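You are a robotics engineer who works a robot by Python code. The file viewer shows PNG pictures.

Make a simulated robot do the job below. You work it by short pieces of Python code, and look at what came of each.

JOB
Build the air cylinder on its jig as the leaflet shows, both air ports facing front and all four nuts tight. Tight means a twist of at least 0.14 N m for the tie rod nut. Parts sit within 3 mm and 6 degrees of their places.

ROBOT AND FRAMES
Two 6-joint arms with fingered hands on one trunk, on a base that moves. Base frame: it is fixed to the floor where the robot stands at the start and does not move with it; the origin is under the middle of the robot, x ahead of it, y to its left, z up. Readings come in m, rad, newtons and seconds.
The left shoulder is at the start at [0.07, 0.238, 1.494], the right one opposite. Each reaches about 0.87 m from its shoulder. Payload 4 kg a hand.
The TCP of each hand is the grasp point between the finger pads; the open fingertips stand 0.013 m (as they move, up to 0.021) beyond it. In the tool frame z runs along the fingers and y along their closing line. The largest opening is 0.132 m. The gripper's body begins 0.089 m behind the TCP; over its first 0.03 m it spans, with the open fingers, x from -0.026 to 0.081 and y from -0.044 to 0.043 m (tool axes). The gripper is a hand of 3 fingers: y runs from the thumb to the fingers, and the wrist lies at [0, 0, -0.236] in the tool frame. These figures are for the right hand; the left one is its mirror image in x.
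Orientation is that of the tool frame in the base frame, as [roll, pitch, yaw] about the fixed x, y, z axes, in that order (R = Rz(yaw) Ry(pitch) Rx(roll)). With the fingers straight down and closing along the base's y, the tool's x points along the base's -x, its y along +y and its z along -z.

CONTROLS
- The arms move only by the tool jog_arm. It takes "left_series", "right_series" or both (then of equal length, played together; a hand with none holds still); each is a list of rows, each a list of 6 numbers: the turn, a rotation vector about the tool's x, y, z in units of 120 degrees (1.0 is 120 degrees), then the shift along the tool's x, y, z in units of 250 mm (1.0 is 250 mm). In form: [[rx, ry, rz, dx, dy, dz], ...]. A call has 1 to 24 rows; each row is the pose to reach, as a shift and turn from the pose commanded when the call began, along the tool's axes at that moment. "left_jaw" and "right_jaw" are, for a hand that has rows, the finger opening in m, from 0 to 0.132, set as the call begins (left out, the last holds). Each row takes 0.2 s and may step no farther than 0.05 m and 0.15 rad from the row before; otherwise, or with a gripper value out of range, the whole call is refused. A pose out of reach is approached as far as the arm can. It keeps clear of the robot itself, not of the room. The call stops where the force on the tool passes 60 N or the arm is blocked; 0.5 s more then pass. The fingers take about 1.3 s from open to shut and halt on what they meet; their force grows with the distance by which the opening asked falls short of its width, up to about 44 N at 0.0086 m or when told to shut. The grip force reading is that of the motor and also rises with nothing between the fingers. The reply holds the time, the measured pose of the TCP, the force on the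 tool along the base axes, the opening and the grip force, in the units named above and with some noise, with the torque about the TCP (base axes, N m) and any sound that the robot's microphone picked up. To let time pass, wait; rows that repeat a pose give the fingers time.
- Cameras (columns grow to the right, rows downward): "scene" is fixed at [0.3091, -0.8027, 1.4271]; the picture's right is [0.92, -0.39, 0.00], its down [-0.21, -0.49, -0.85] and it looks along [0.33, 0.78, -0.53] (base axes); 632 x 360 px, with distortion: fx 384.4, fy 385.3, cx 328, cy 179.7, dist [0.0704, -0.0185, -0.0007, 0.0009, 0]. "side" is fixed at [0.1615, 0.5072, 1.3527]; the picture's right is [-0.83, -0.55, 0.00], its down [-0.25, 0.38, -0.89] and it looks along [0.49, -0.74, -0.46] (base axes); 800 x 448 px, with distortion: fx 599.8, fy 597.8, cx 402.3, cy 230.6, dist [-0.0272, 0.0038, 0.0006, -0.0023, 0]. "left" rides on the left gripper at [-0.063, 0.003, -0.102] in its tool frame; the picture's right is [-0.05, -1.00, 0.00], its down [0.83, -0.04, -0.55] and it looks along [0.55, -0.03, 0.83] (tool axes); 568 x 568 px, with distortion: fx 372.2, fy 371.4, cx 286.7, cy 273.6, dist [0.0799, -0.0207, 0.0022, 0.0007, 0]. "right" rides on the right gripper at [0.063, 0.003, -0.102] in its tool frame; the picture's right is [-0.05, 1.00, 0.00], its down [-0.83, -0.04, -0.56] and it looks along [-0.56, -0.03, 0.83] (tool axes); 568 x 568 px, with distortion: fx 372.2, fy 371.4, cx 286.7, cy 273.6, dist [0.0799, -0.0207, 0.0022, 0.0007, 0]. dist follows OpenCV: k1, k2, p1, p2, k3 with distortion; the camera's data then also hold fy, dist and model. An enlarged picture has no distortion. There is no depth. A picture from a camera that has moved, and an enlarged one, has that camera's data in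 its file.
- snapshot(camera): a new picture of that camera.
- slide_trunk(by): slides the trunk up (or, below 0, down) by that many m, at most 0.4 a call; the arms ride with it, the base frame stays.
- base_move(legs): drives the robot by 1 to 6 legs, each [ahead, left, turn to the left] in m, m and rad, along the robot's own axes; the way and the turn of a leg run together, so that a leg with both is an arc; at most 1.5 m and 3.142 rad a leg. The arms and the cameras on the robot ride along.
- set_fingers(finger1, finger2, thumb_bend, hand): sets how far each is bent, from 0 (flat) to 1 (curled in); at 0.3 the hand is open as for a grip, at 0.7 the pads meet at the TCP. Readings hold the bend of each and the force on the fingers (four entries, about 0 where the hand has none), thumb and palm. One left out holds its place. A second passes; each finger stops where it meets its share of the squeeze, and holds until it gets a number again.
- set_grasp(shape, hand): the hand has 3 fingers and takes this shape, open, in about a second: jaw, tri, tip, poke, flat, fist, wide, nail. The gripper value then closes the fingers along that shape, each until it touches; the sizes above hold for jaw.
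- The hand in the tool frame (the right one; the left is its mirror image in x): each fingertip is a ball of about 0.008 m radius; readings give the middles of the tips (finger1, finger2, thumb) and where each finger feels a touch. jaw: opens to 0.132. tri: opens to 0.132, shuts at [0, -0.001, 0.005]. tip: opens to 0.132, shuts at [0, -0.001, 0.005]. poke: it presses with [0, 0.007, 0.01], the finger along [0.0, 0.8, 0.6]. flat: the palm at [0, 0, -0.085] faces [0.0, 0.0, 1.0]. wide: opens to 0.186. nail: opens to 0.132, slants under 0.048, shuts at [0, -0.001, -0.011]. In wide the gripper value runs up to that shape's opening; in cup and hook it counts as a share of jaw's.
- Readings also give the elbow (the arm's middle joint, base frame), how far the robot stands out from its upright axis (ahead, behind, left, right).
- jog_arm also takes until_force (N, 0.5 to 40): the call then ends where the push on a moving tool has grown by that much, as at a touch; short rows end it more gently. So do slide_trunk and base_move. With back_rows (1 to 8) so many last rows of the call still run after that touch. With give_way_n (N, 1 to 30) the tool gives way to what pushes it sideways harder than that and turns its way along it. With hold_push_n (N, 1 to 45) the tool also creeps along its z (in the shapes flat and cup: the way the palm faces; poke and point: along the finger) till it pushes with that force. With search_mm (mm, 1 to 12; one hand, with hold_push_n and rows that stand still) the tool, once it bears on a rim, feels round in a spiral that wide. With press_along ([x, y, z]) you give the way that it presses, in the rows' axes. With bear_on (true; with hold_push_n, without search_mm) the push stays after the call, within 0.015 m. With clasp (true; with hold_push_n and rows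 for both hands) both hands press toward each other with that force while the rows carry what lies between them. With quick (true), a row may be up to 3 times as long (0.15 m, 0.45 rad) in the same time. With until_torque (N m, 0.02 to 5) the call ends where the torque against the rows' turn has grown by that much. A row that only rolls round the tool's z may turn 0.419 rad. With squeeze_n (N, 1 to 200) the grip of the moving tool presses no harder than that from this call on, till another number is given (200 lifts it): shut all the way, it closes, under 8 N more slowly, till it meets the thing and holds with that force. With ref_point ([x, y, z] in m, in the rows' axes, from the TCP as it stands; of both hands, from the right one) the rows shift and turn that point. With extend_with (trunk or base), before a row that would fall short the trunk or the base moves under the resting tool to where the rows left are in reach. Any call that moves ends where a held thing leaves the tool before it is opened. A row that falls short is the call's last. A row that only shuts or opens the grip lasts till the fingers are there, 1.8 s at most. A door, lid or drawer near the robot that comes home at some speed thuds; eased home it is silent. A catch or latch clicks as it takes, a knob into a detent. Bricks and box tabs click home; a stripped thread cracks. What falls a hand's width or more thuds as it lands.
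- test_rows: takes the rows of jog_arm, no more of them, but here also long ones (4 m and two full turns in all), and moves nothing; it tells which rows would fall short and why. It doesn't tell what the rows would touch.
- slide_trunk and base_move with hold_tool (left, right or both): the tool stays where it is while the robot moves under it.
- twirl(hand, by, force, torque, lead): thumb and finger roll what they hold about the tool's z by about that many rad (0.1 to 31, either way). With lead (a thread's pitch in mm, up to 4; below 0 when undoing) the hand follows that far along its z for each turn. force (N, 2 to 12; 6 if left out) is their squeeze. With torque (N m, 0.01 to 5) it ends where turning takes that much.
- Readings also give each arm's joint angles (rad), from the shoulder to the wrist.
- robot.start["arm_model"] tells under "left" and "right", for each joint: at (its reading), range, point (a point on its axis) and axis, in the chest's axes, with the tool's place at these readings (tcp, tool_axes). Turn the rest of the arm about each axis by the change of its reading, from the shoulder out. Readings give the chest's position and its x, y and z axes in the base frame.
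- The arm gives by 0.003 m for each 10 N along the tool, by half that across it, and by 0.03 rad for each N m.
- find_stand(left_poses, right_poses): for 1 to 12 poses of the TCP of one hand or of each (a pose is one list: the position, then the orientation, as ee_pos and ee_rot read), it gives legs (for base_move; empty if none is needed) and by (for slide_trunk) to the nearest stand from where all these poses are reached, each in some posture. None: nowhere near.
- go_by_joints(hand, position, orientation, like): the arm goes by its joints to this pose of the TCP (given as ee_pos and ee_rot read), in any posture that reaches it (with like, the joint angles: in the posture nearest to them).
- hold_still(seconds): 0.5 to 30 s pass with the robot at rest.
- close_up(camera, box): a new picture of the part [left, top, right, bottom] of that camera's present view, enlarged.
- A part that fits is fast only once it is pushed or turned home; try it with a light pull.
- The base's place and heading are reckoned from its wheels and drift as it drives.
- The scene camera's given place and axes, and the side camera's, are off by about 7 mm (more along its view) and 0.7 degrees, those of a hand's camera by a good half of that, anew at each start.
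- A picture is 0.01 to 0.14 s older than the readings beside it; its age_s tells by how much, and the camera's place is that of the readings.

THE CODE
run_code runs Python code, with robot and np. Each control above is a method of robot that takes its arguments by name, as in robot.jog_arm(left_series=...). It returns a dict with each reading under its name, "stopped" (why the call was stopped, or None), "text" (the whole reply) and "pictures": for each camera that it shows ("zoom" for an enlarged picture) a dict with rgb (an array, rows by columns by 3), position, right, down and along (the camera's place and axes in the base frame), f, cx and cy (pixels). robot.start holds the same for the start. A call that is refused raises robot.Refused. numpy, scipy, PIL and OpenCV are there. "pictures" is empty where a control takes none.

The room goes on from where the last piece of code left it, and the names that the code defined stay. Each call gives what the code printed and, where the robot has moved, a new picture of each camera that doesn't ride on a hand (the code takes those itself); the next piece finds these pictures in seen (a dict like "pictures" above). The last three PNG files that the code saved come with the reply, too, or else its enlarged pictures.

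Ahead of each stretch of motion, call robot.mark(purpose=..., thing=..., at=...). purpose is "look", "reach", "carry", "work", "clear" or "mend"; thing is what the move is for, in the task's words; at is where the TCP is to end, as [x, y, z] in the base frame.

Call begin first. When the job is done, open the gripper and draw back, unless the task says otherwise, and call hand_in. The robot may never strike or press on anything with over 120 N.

Request:
begin()

```text
The code runs in /workdir/runs/start0.
clock: 0.0
left_ee_pos: [0.6063, 0.1671, 1.1495]
left_ee_rot: [-3.141, 0.0, 3.141]
left_force: [0.4, 0.0, 0.6]
left_ft_torque: [0.01, -0.01, 0.02]
left_opening: 0.1321
left_grasp_force: 0.0
left_shape: jaw
left_bend: [0.3, 0.3, 0.3]
left_finger forces: [0.1, 0.0, 0.1, 0.0, 0.0, 0.1]
left_fingertips: [[-0.012, 0.074, 0.0052], [0.0118, 0.0739, 0.0054], [-0.0001, -0.0751, 0.0041]]
left_joint angles: [0.737, -0.159, 0.0, 1.269, -0.129, -2.009, 1.623]
left_elbow: [0.3059, 0.1917, 1.2825]
right_ee_pos: [0.367, -0.258, 0.9856]
right_ee_rot: [3.141, -0.003, 3.14]
right_force: [-0.1, 0.3, 0.5]
right_ft_torque: [0.01, 0.02, 0.0]
right_opening: 0.1315
right_grasp_force: 0.0
right_shape: jaw
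right_bend: [0.3, 0.3, 0.3]
right_finger forces: [0.1, 0.0, 0.0, 0.0, 0.1, 0.1]
right_fingertips: [[0.012, 0.0745, 0.005], [-0.0124, 0.074, 0.005], [-0.0004, -0.0747, 0.0036]]
right_joint angles: [-0.152, 0.089, 0.0, 1.976, 0.091, -1.82, -1.534]
right_elbow: [0.0526, -0.2651, 1.1732]
trunk travel left (down, up): [-0.94, 0.0]
robot x, y, heading: [-0.0007, -0.0006, 0.001]
stands out: [0.693, 0.235, 0.3, 0.344]
chest position: [0.0037, 0.0004, 1.4947]
chest axes: [[1.0, 0.0, -0.0024], [0.0, 1.0, 0.0003], [0.0024, -0.0003, 1.0]]
at 0 s; pictures: scene, side
```

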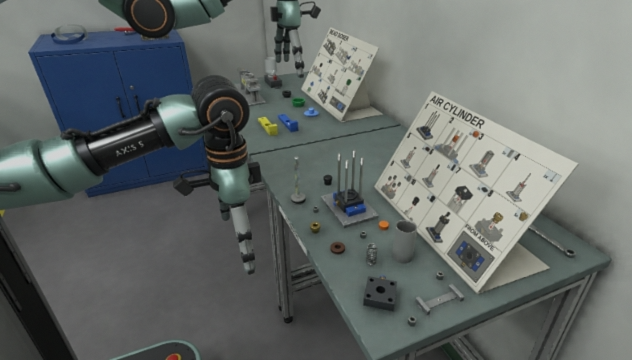

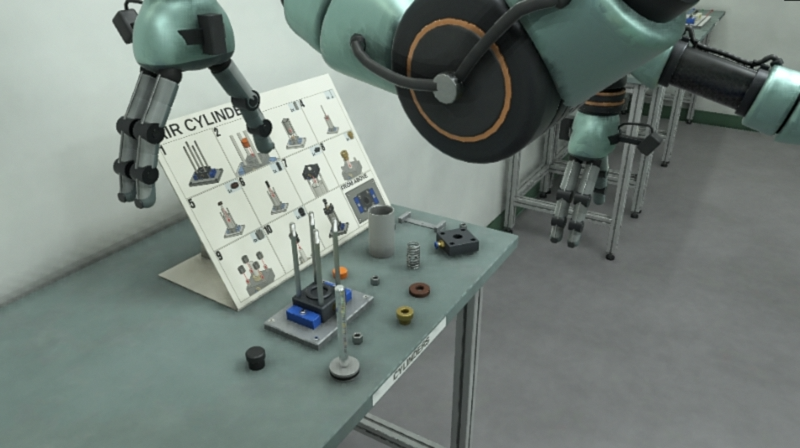

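```python
from PIL import Image
import cv2
print(robot.start.keys())
print({k:(v if k!='rgb' else v.shape) for k,v in robot.start['pictures']['scene'].items()})
def save(p,name,scale=1):
    im=Image.fromarray(np.asarray(p['rgb']).astype('uint8'))
    if scale!=1: im=im.resize((int(im.width*scale),int(im.height*scale)),Image.LANCZOS)
    im.save(name); return im.size
r=robot.close_up(camera='scene',box=[370,85,590,295])
print(r['pictures'].keys(), {k:(v if k!='rgb' else v.shape) for k,v in r['pictures']['zoom'].items()})
print(save(r['pictures']['zoom'],'a.png'))
r=robot.close_up(camera='side',box=[150,70,400,310])
print(save(r['pictures']['zoom'],'b.png'))
r=robot.close_up(camera='scene',box=[270,140,480,340])
print(save(r['pictures']['zoom'],'c.png'))
```

```text
dict_keys(['stopped', 'text', 'clock', 'left_ee_pos', 'left_ee_rot', 'left_force', 'left_ft_torque', 'left_opening', 'left_grasp_force', 'left_shape', 'left_bend', 'left_finger forces', 'left_fingertips', 'left_joint angles', 'left_elbow', 'right_ee_pos', 'right_ee_rot', 'right_force', 'right_ft_torque', 'right_opening', 'right_grasp_force', 'right_shape', 'right_bend', 'right_finger forces', 'right_fingertips', 'right_joint angles', 'right_elbow', 'trunk travel left (down, up)', 'robot x, y, heading', 'stands out', 'chest position', 'chest axes', 'pictures', 'arm_model'])
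{'position': array([ 0.3091, -0.8027,  1.4271]), 'right': array([ 0.9212, -0.389 ,  0.    ]), 'down': array([-0.2053, -0.4861, -0.8495]), 'along': array([ 0.3305,  0.7826, -0.5276]), 'f': 384.4, 'cx': 328.0, 'cy': 179.7, 'fy': 385.3, 'dist': array([ 0.0704, -0.0185, -0.0007,  0.0009,  0.    ]), 'model': 'radial', 'age_s': 0.106, 'rgb': (360, 632, 3)}
dict_keys(['zoom']) {'position': array([ 0.3091, -0.8027,  1.4271]), 'right': array([ 0.9212, -0.389 ,  0.    ]), 'down': array([-0.2053, -0.4861, -0.8495]), 'along': array([ 0.3305,  0.7826, -0.5276]), 'f': 659.8, 'cx': 88.6, 'cy': 161.3, 'age_s': 0.106, 'rgb': (357, 632, 3)}
(632, 357)
(800, 448)
(632, 357)
at 0 s; pictures: a.png, b.png, c.png
```

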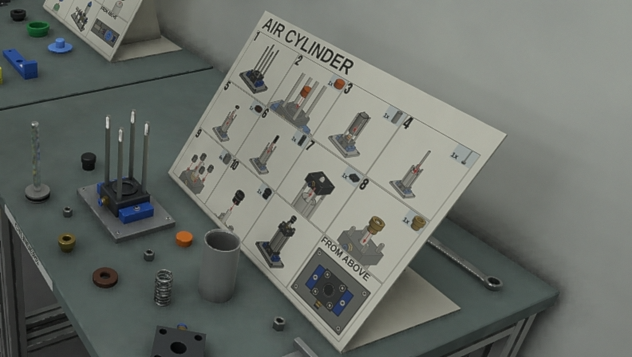

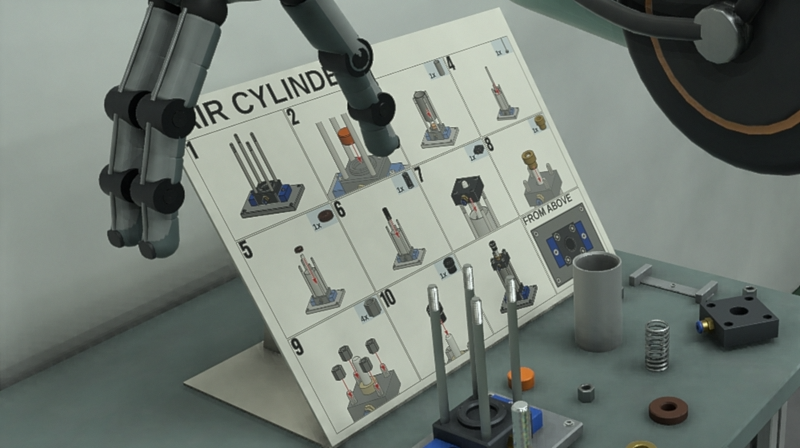

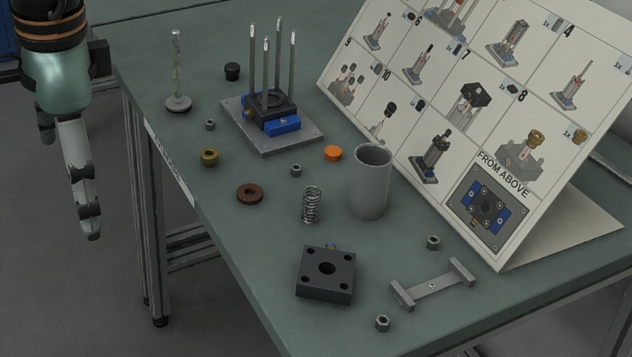

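```python
def zoom(cam,box,name=None,scale=1):
    p=robot.close_up(camera=cam,box=list(box))['pictures']['zoom']
    if name: save(p,name,scale)
    return p
p=zoom('side',[150,100,290,180],'a.png',1.5)
p=zoom('side',[250,85,390,165],'b.png',1.5)
p=zoom('side',[185,170,325,250],'c.png',1.5)
```

```text
at 0 s; pictures: a.png, b.png, c.png
```

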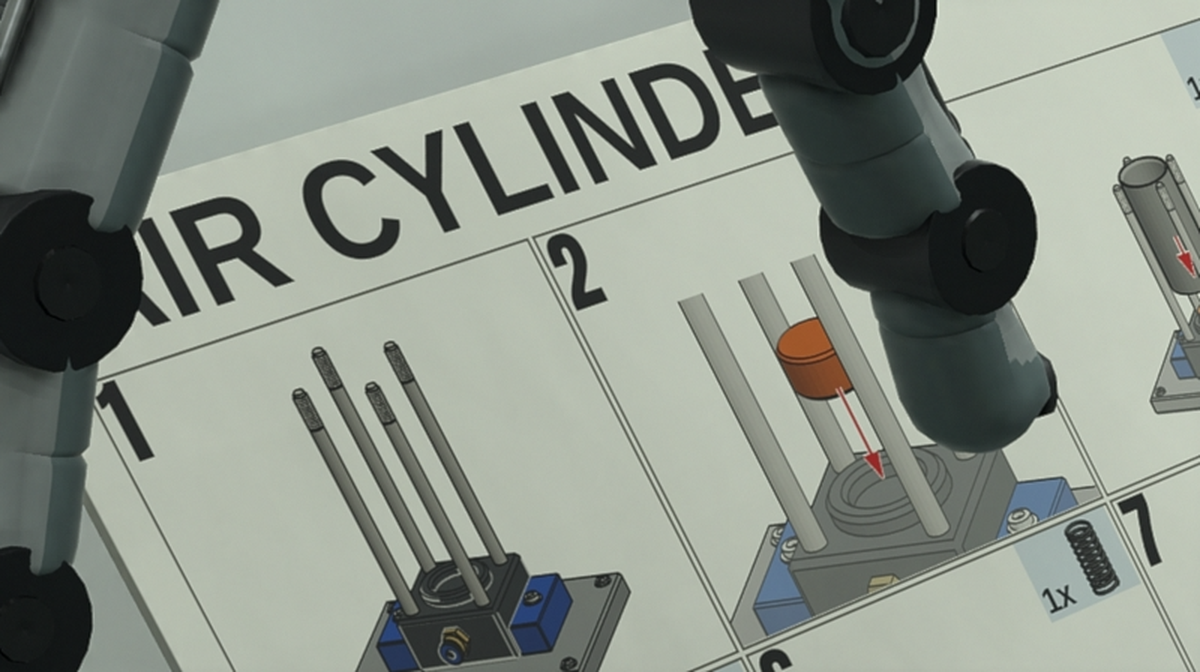

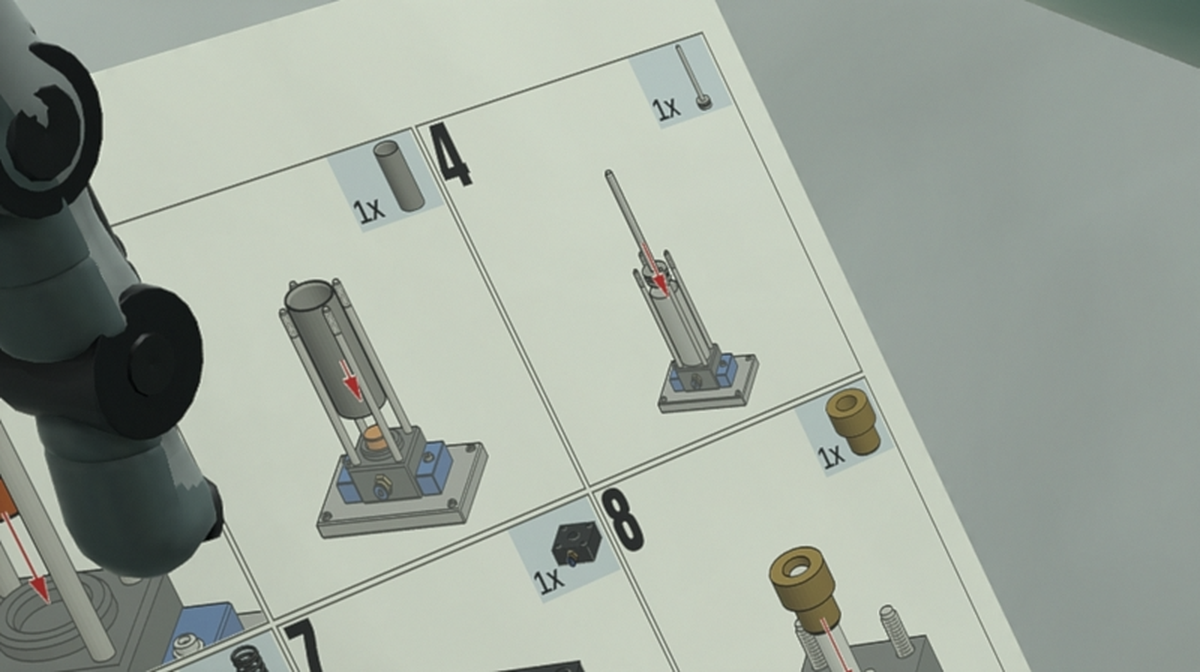

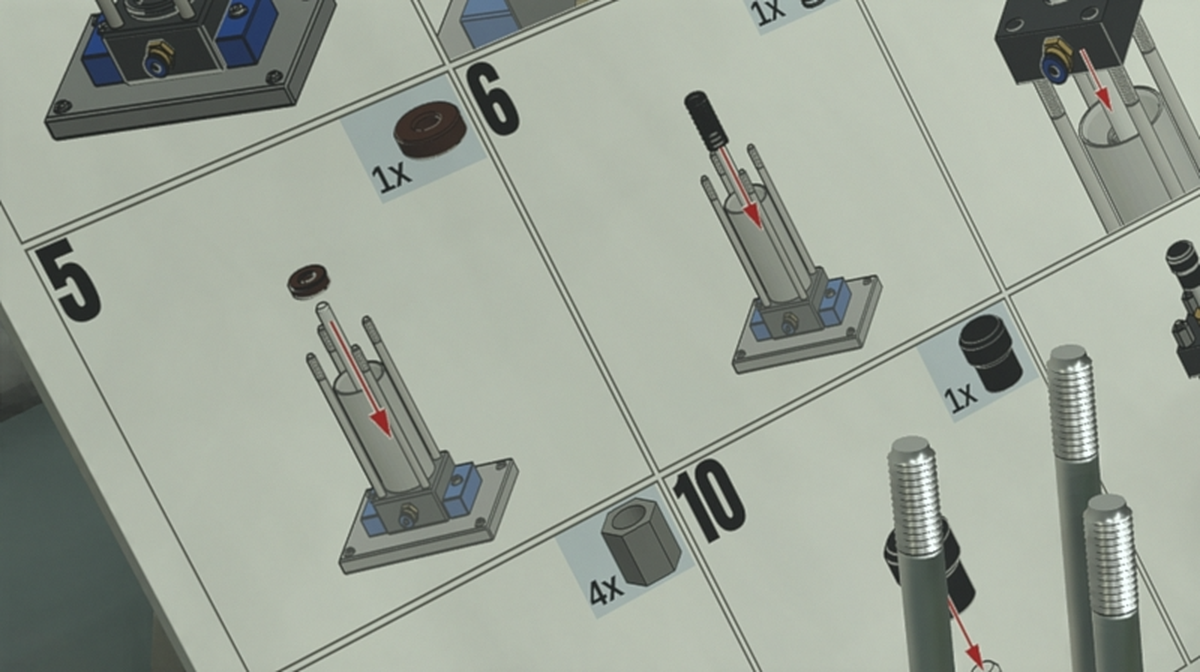

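```python
p=zoom('side',[270,135,403,210],'a.png',1.5)
p=zoom('side',[205,225,338,300],'b.png',1.5)
p=zoom('side',[285,175,418,250],'c.png',1.5)
```

```text
at 0 s; pictures: a.png, b.png, c.png
```

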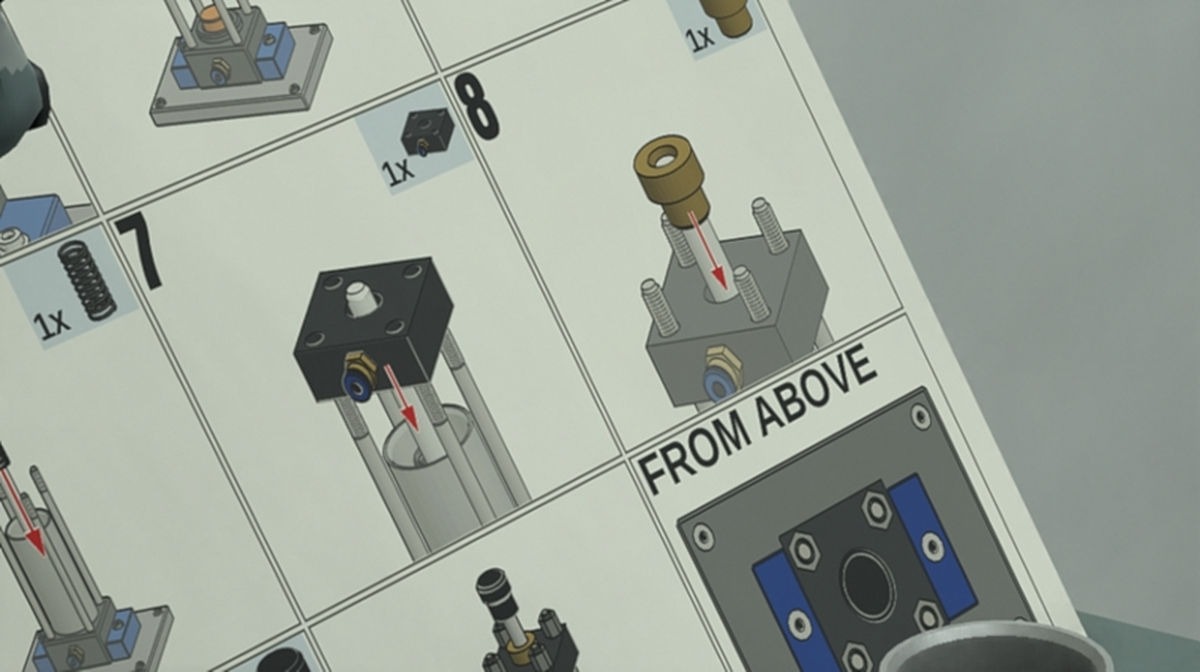

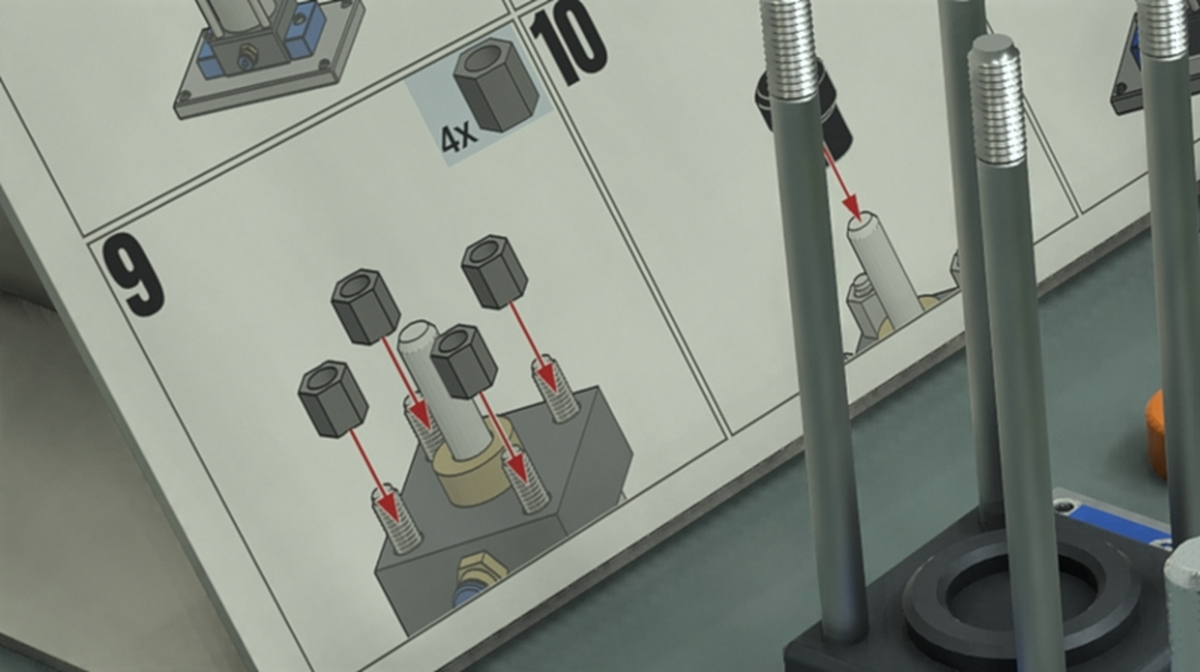

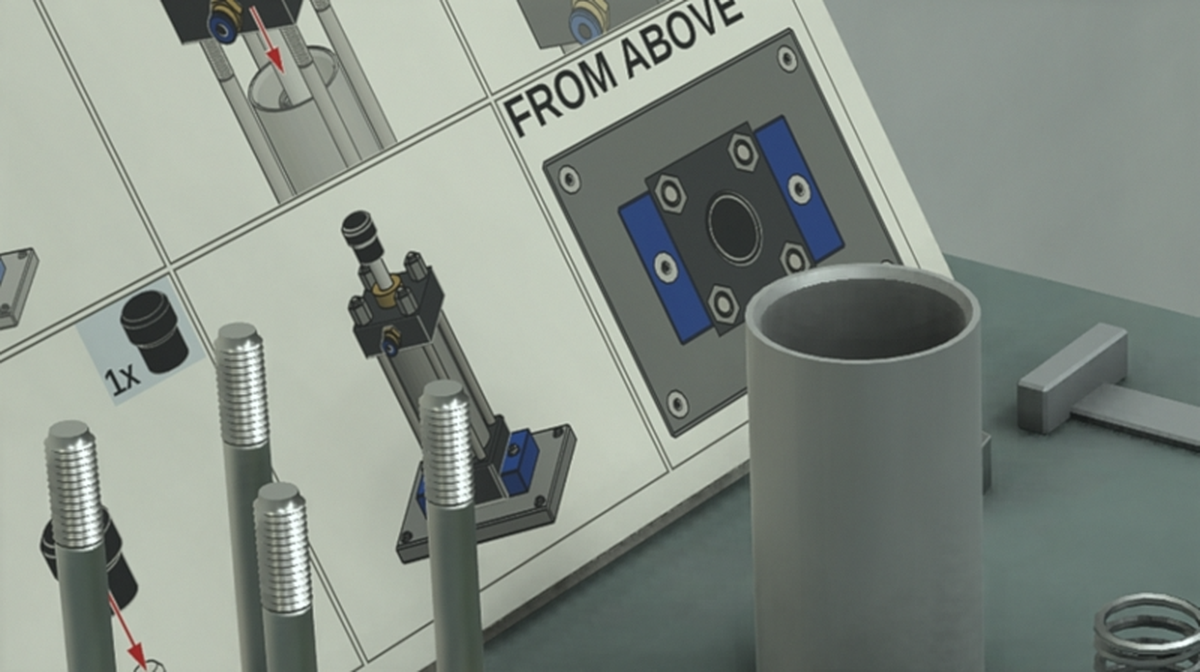

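```python
p=zoom('scene',[405,100,510,160],'a.png',2)
L=robot.snapshot(camera='left')['pictures']['left']; save(L,'b.png',1.5)
R_=robot.snapshot(camera='right')['pictures']['right']; save(R_,'c.png',1.5)
```

```text
at 0 s; pictures: a.png, b.png, c.png
```

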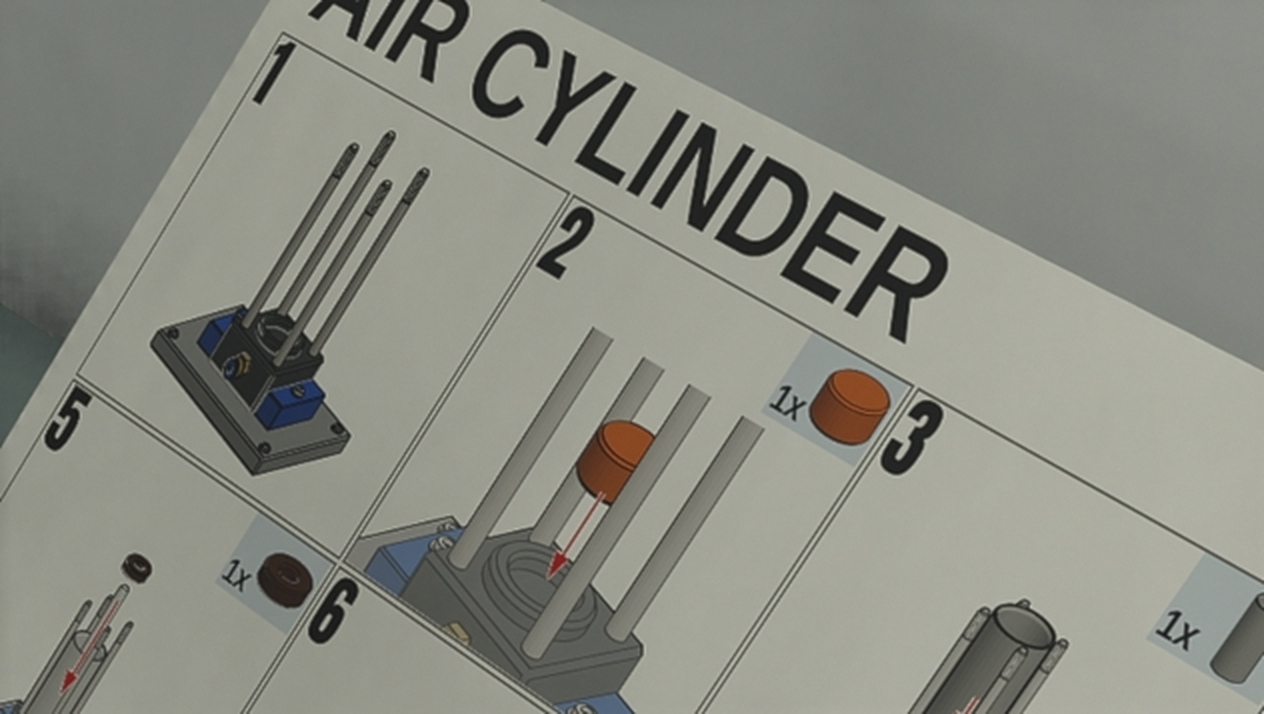

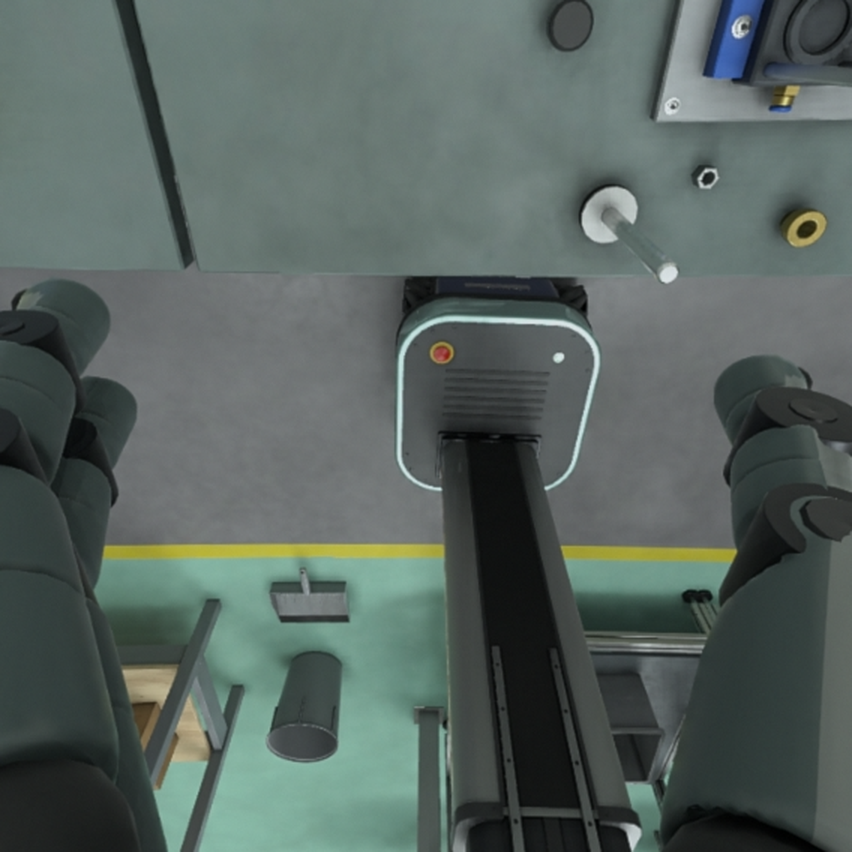

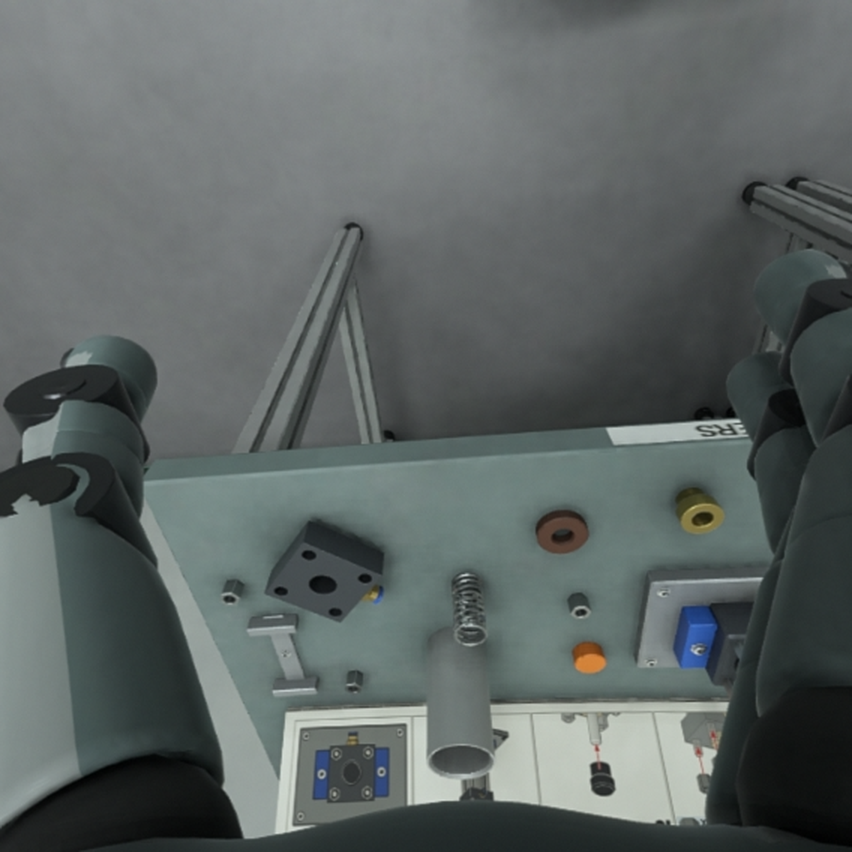

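```python
p=zoom('side',[230,270,400,390],'a.png',1.5)
p=zoom('side',[350,195,490,275],'b.png',1.5)
p=zoom('side',[320,255,455,335],'c.png',1.5)
```

```text
at 0 s; pictures: a.png, b.png, c.png
```

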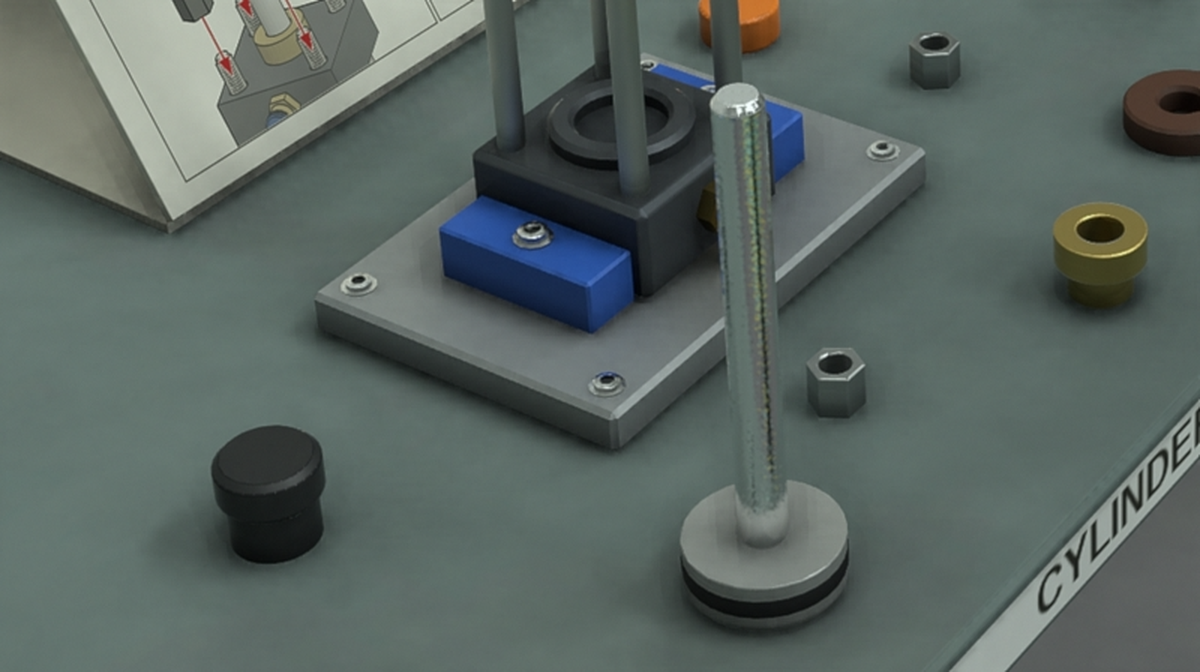

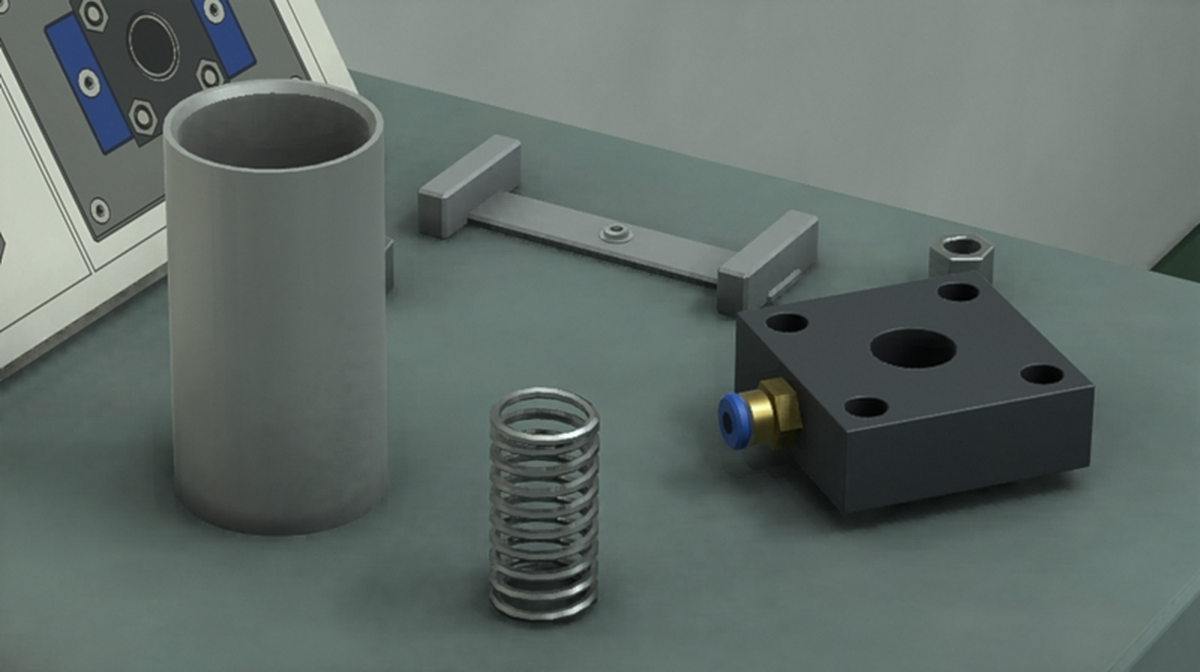

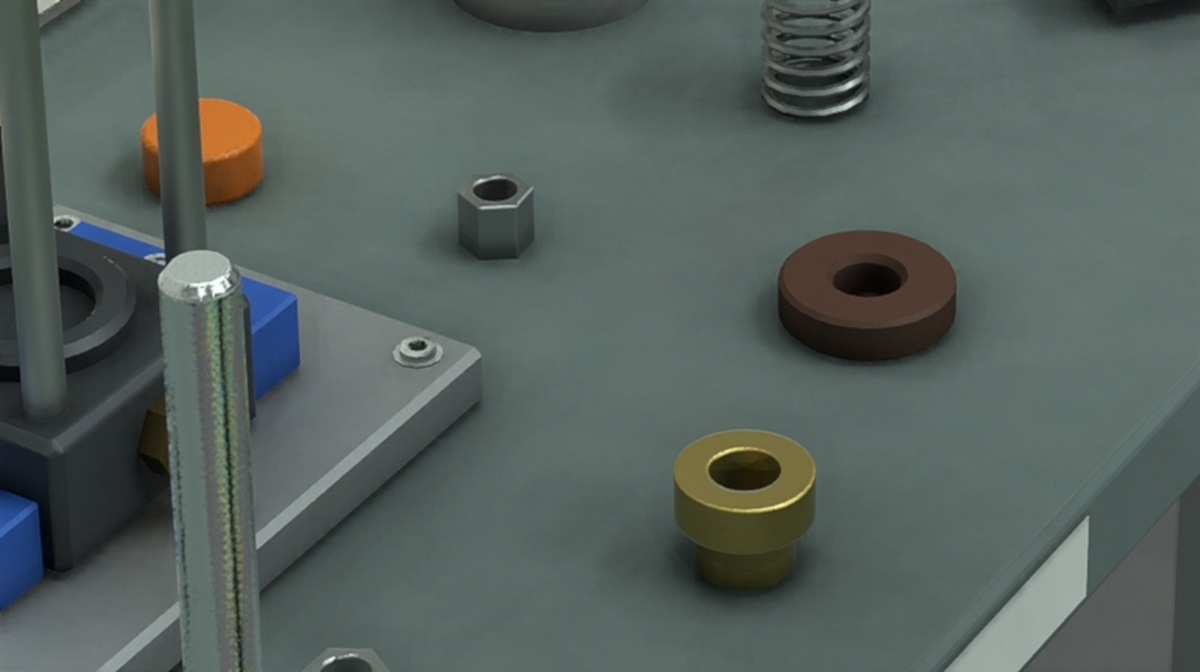

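```python
p=zoom('scene',[275,145,405,235],'a.png',2)
p=zoom('scene',[300,210,430,275],'b.png',2)
p=zoom('scene',[350,260,475,335],'c.png',2)
```

```text
at 0 s; pictures: a.png, b.png, c.png
```

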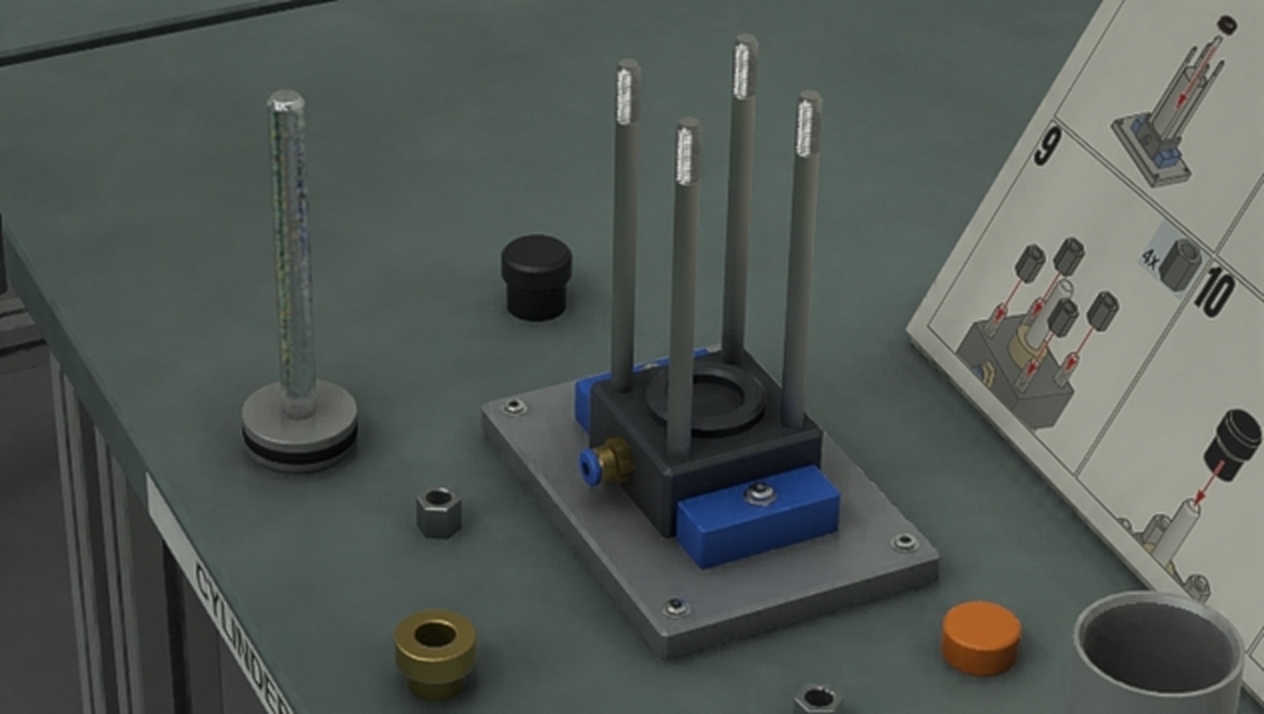

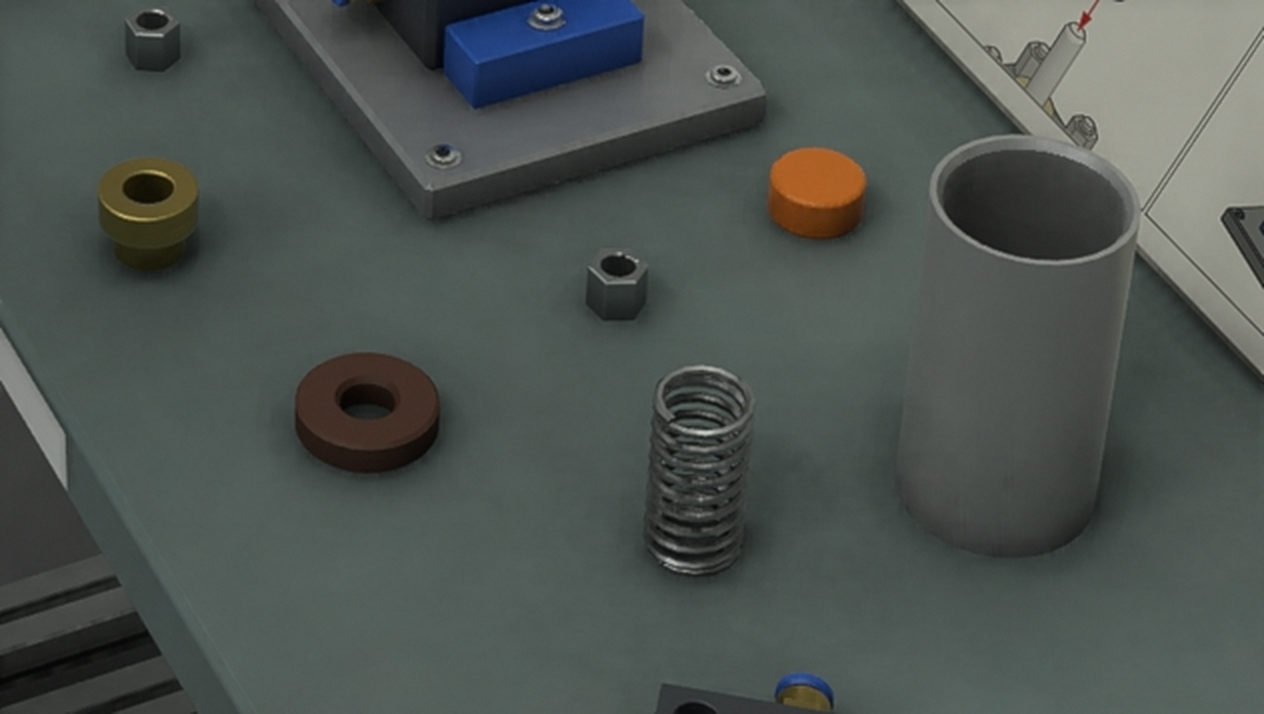

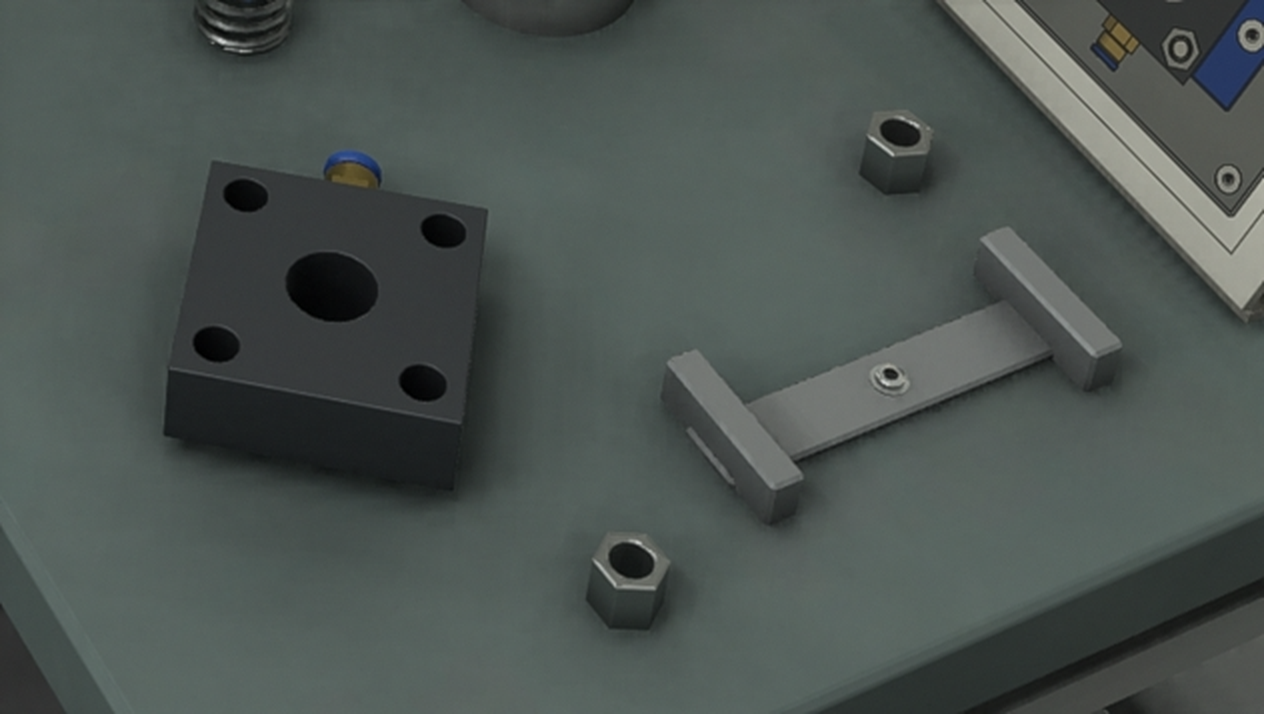

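```python
p=zoom('right',[130,320,290,480],'a.png',1.7)
p=zoom('right',[340,310,510,480],'b.png',1.7)
p=zoom('left',[360,0,568,200],'c.png',1.7)
```

```text
at 0 s; pictures: a.png, b.png, c.png
```

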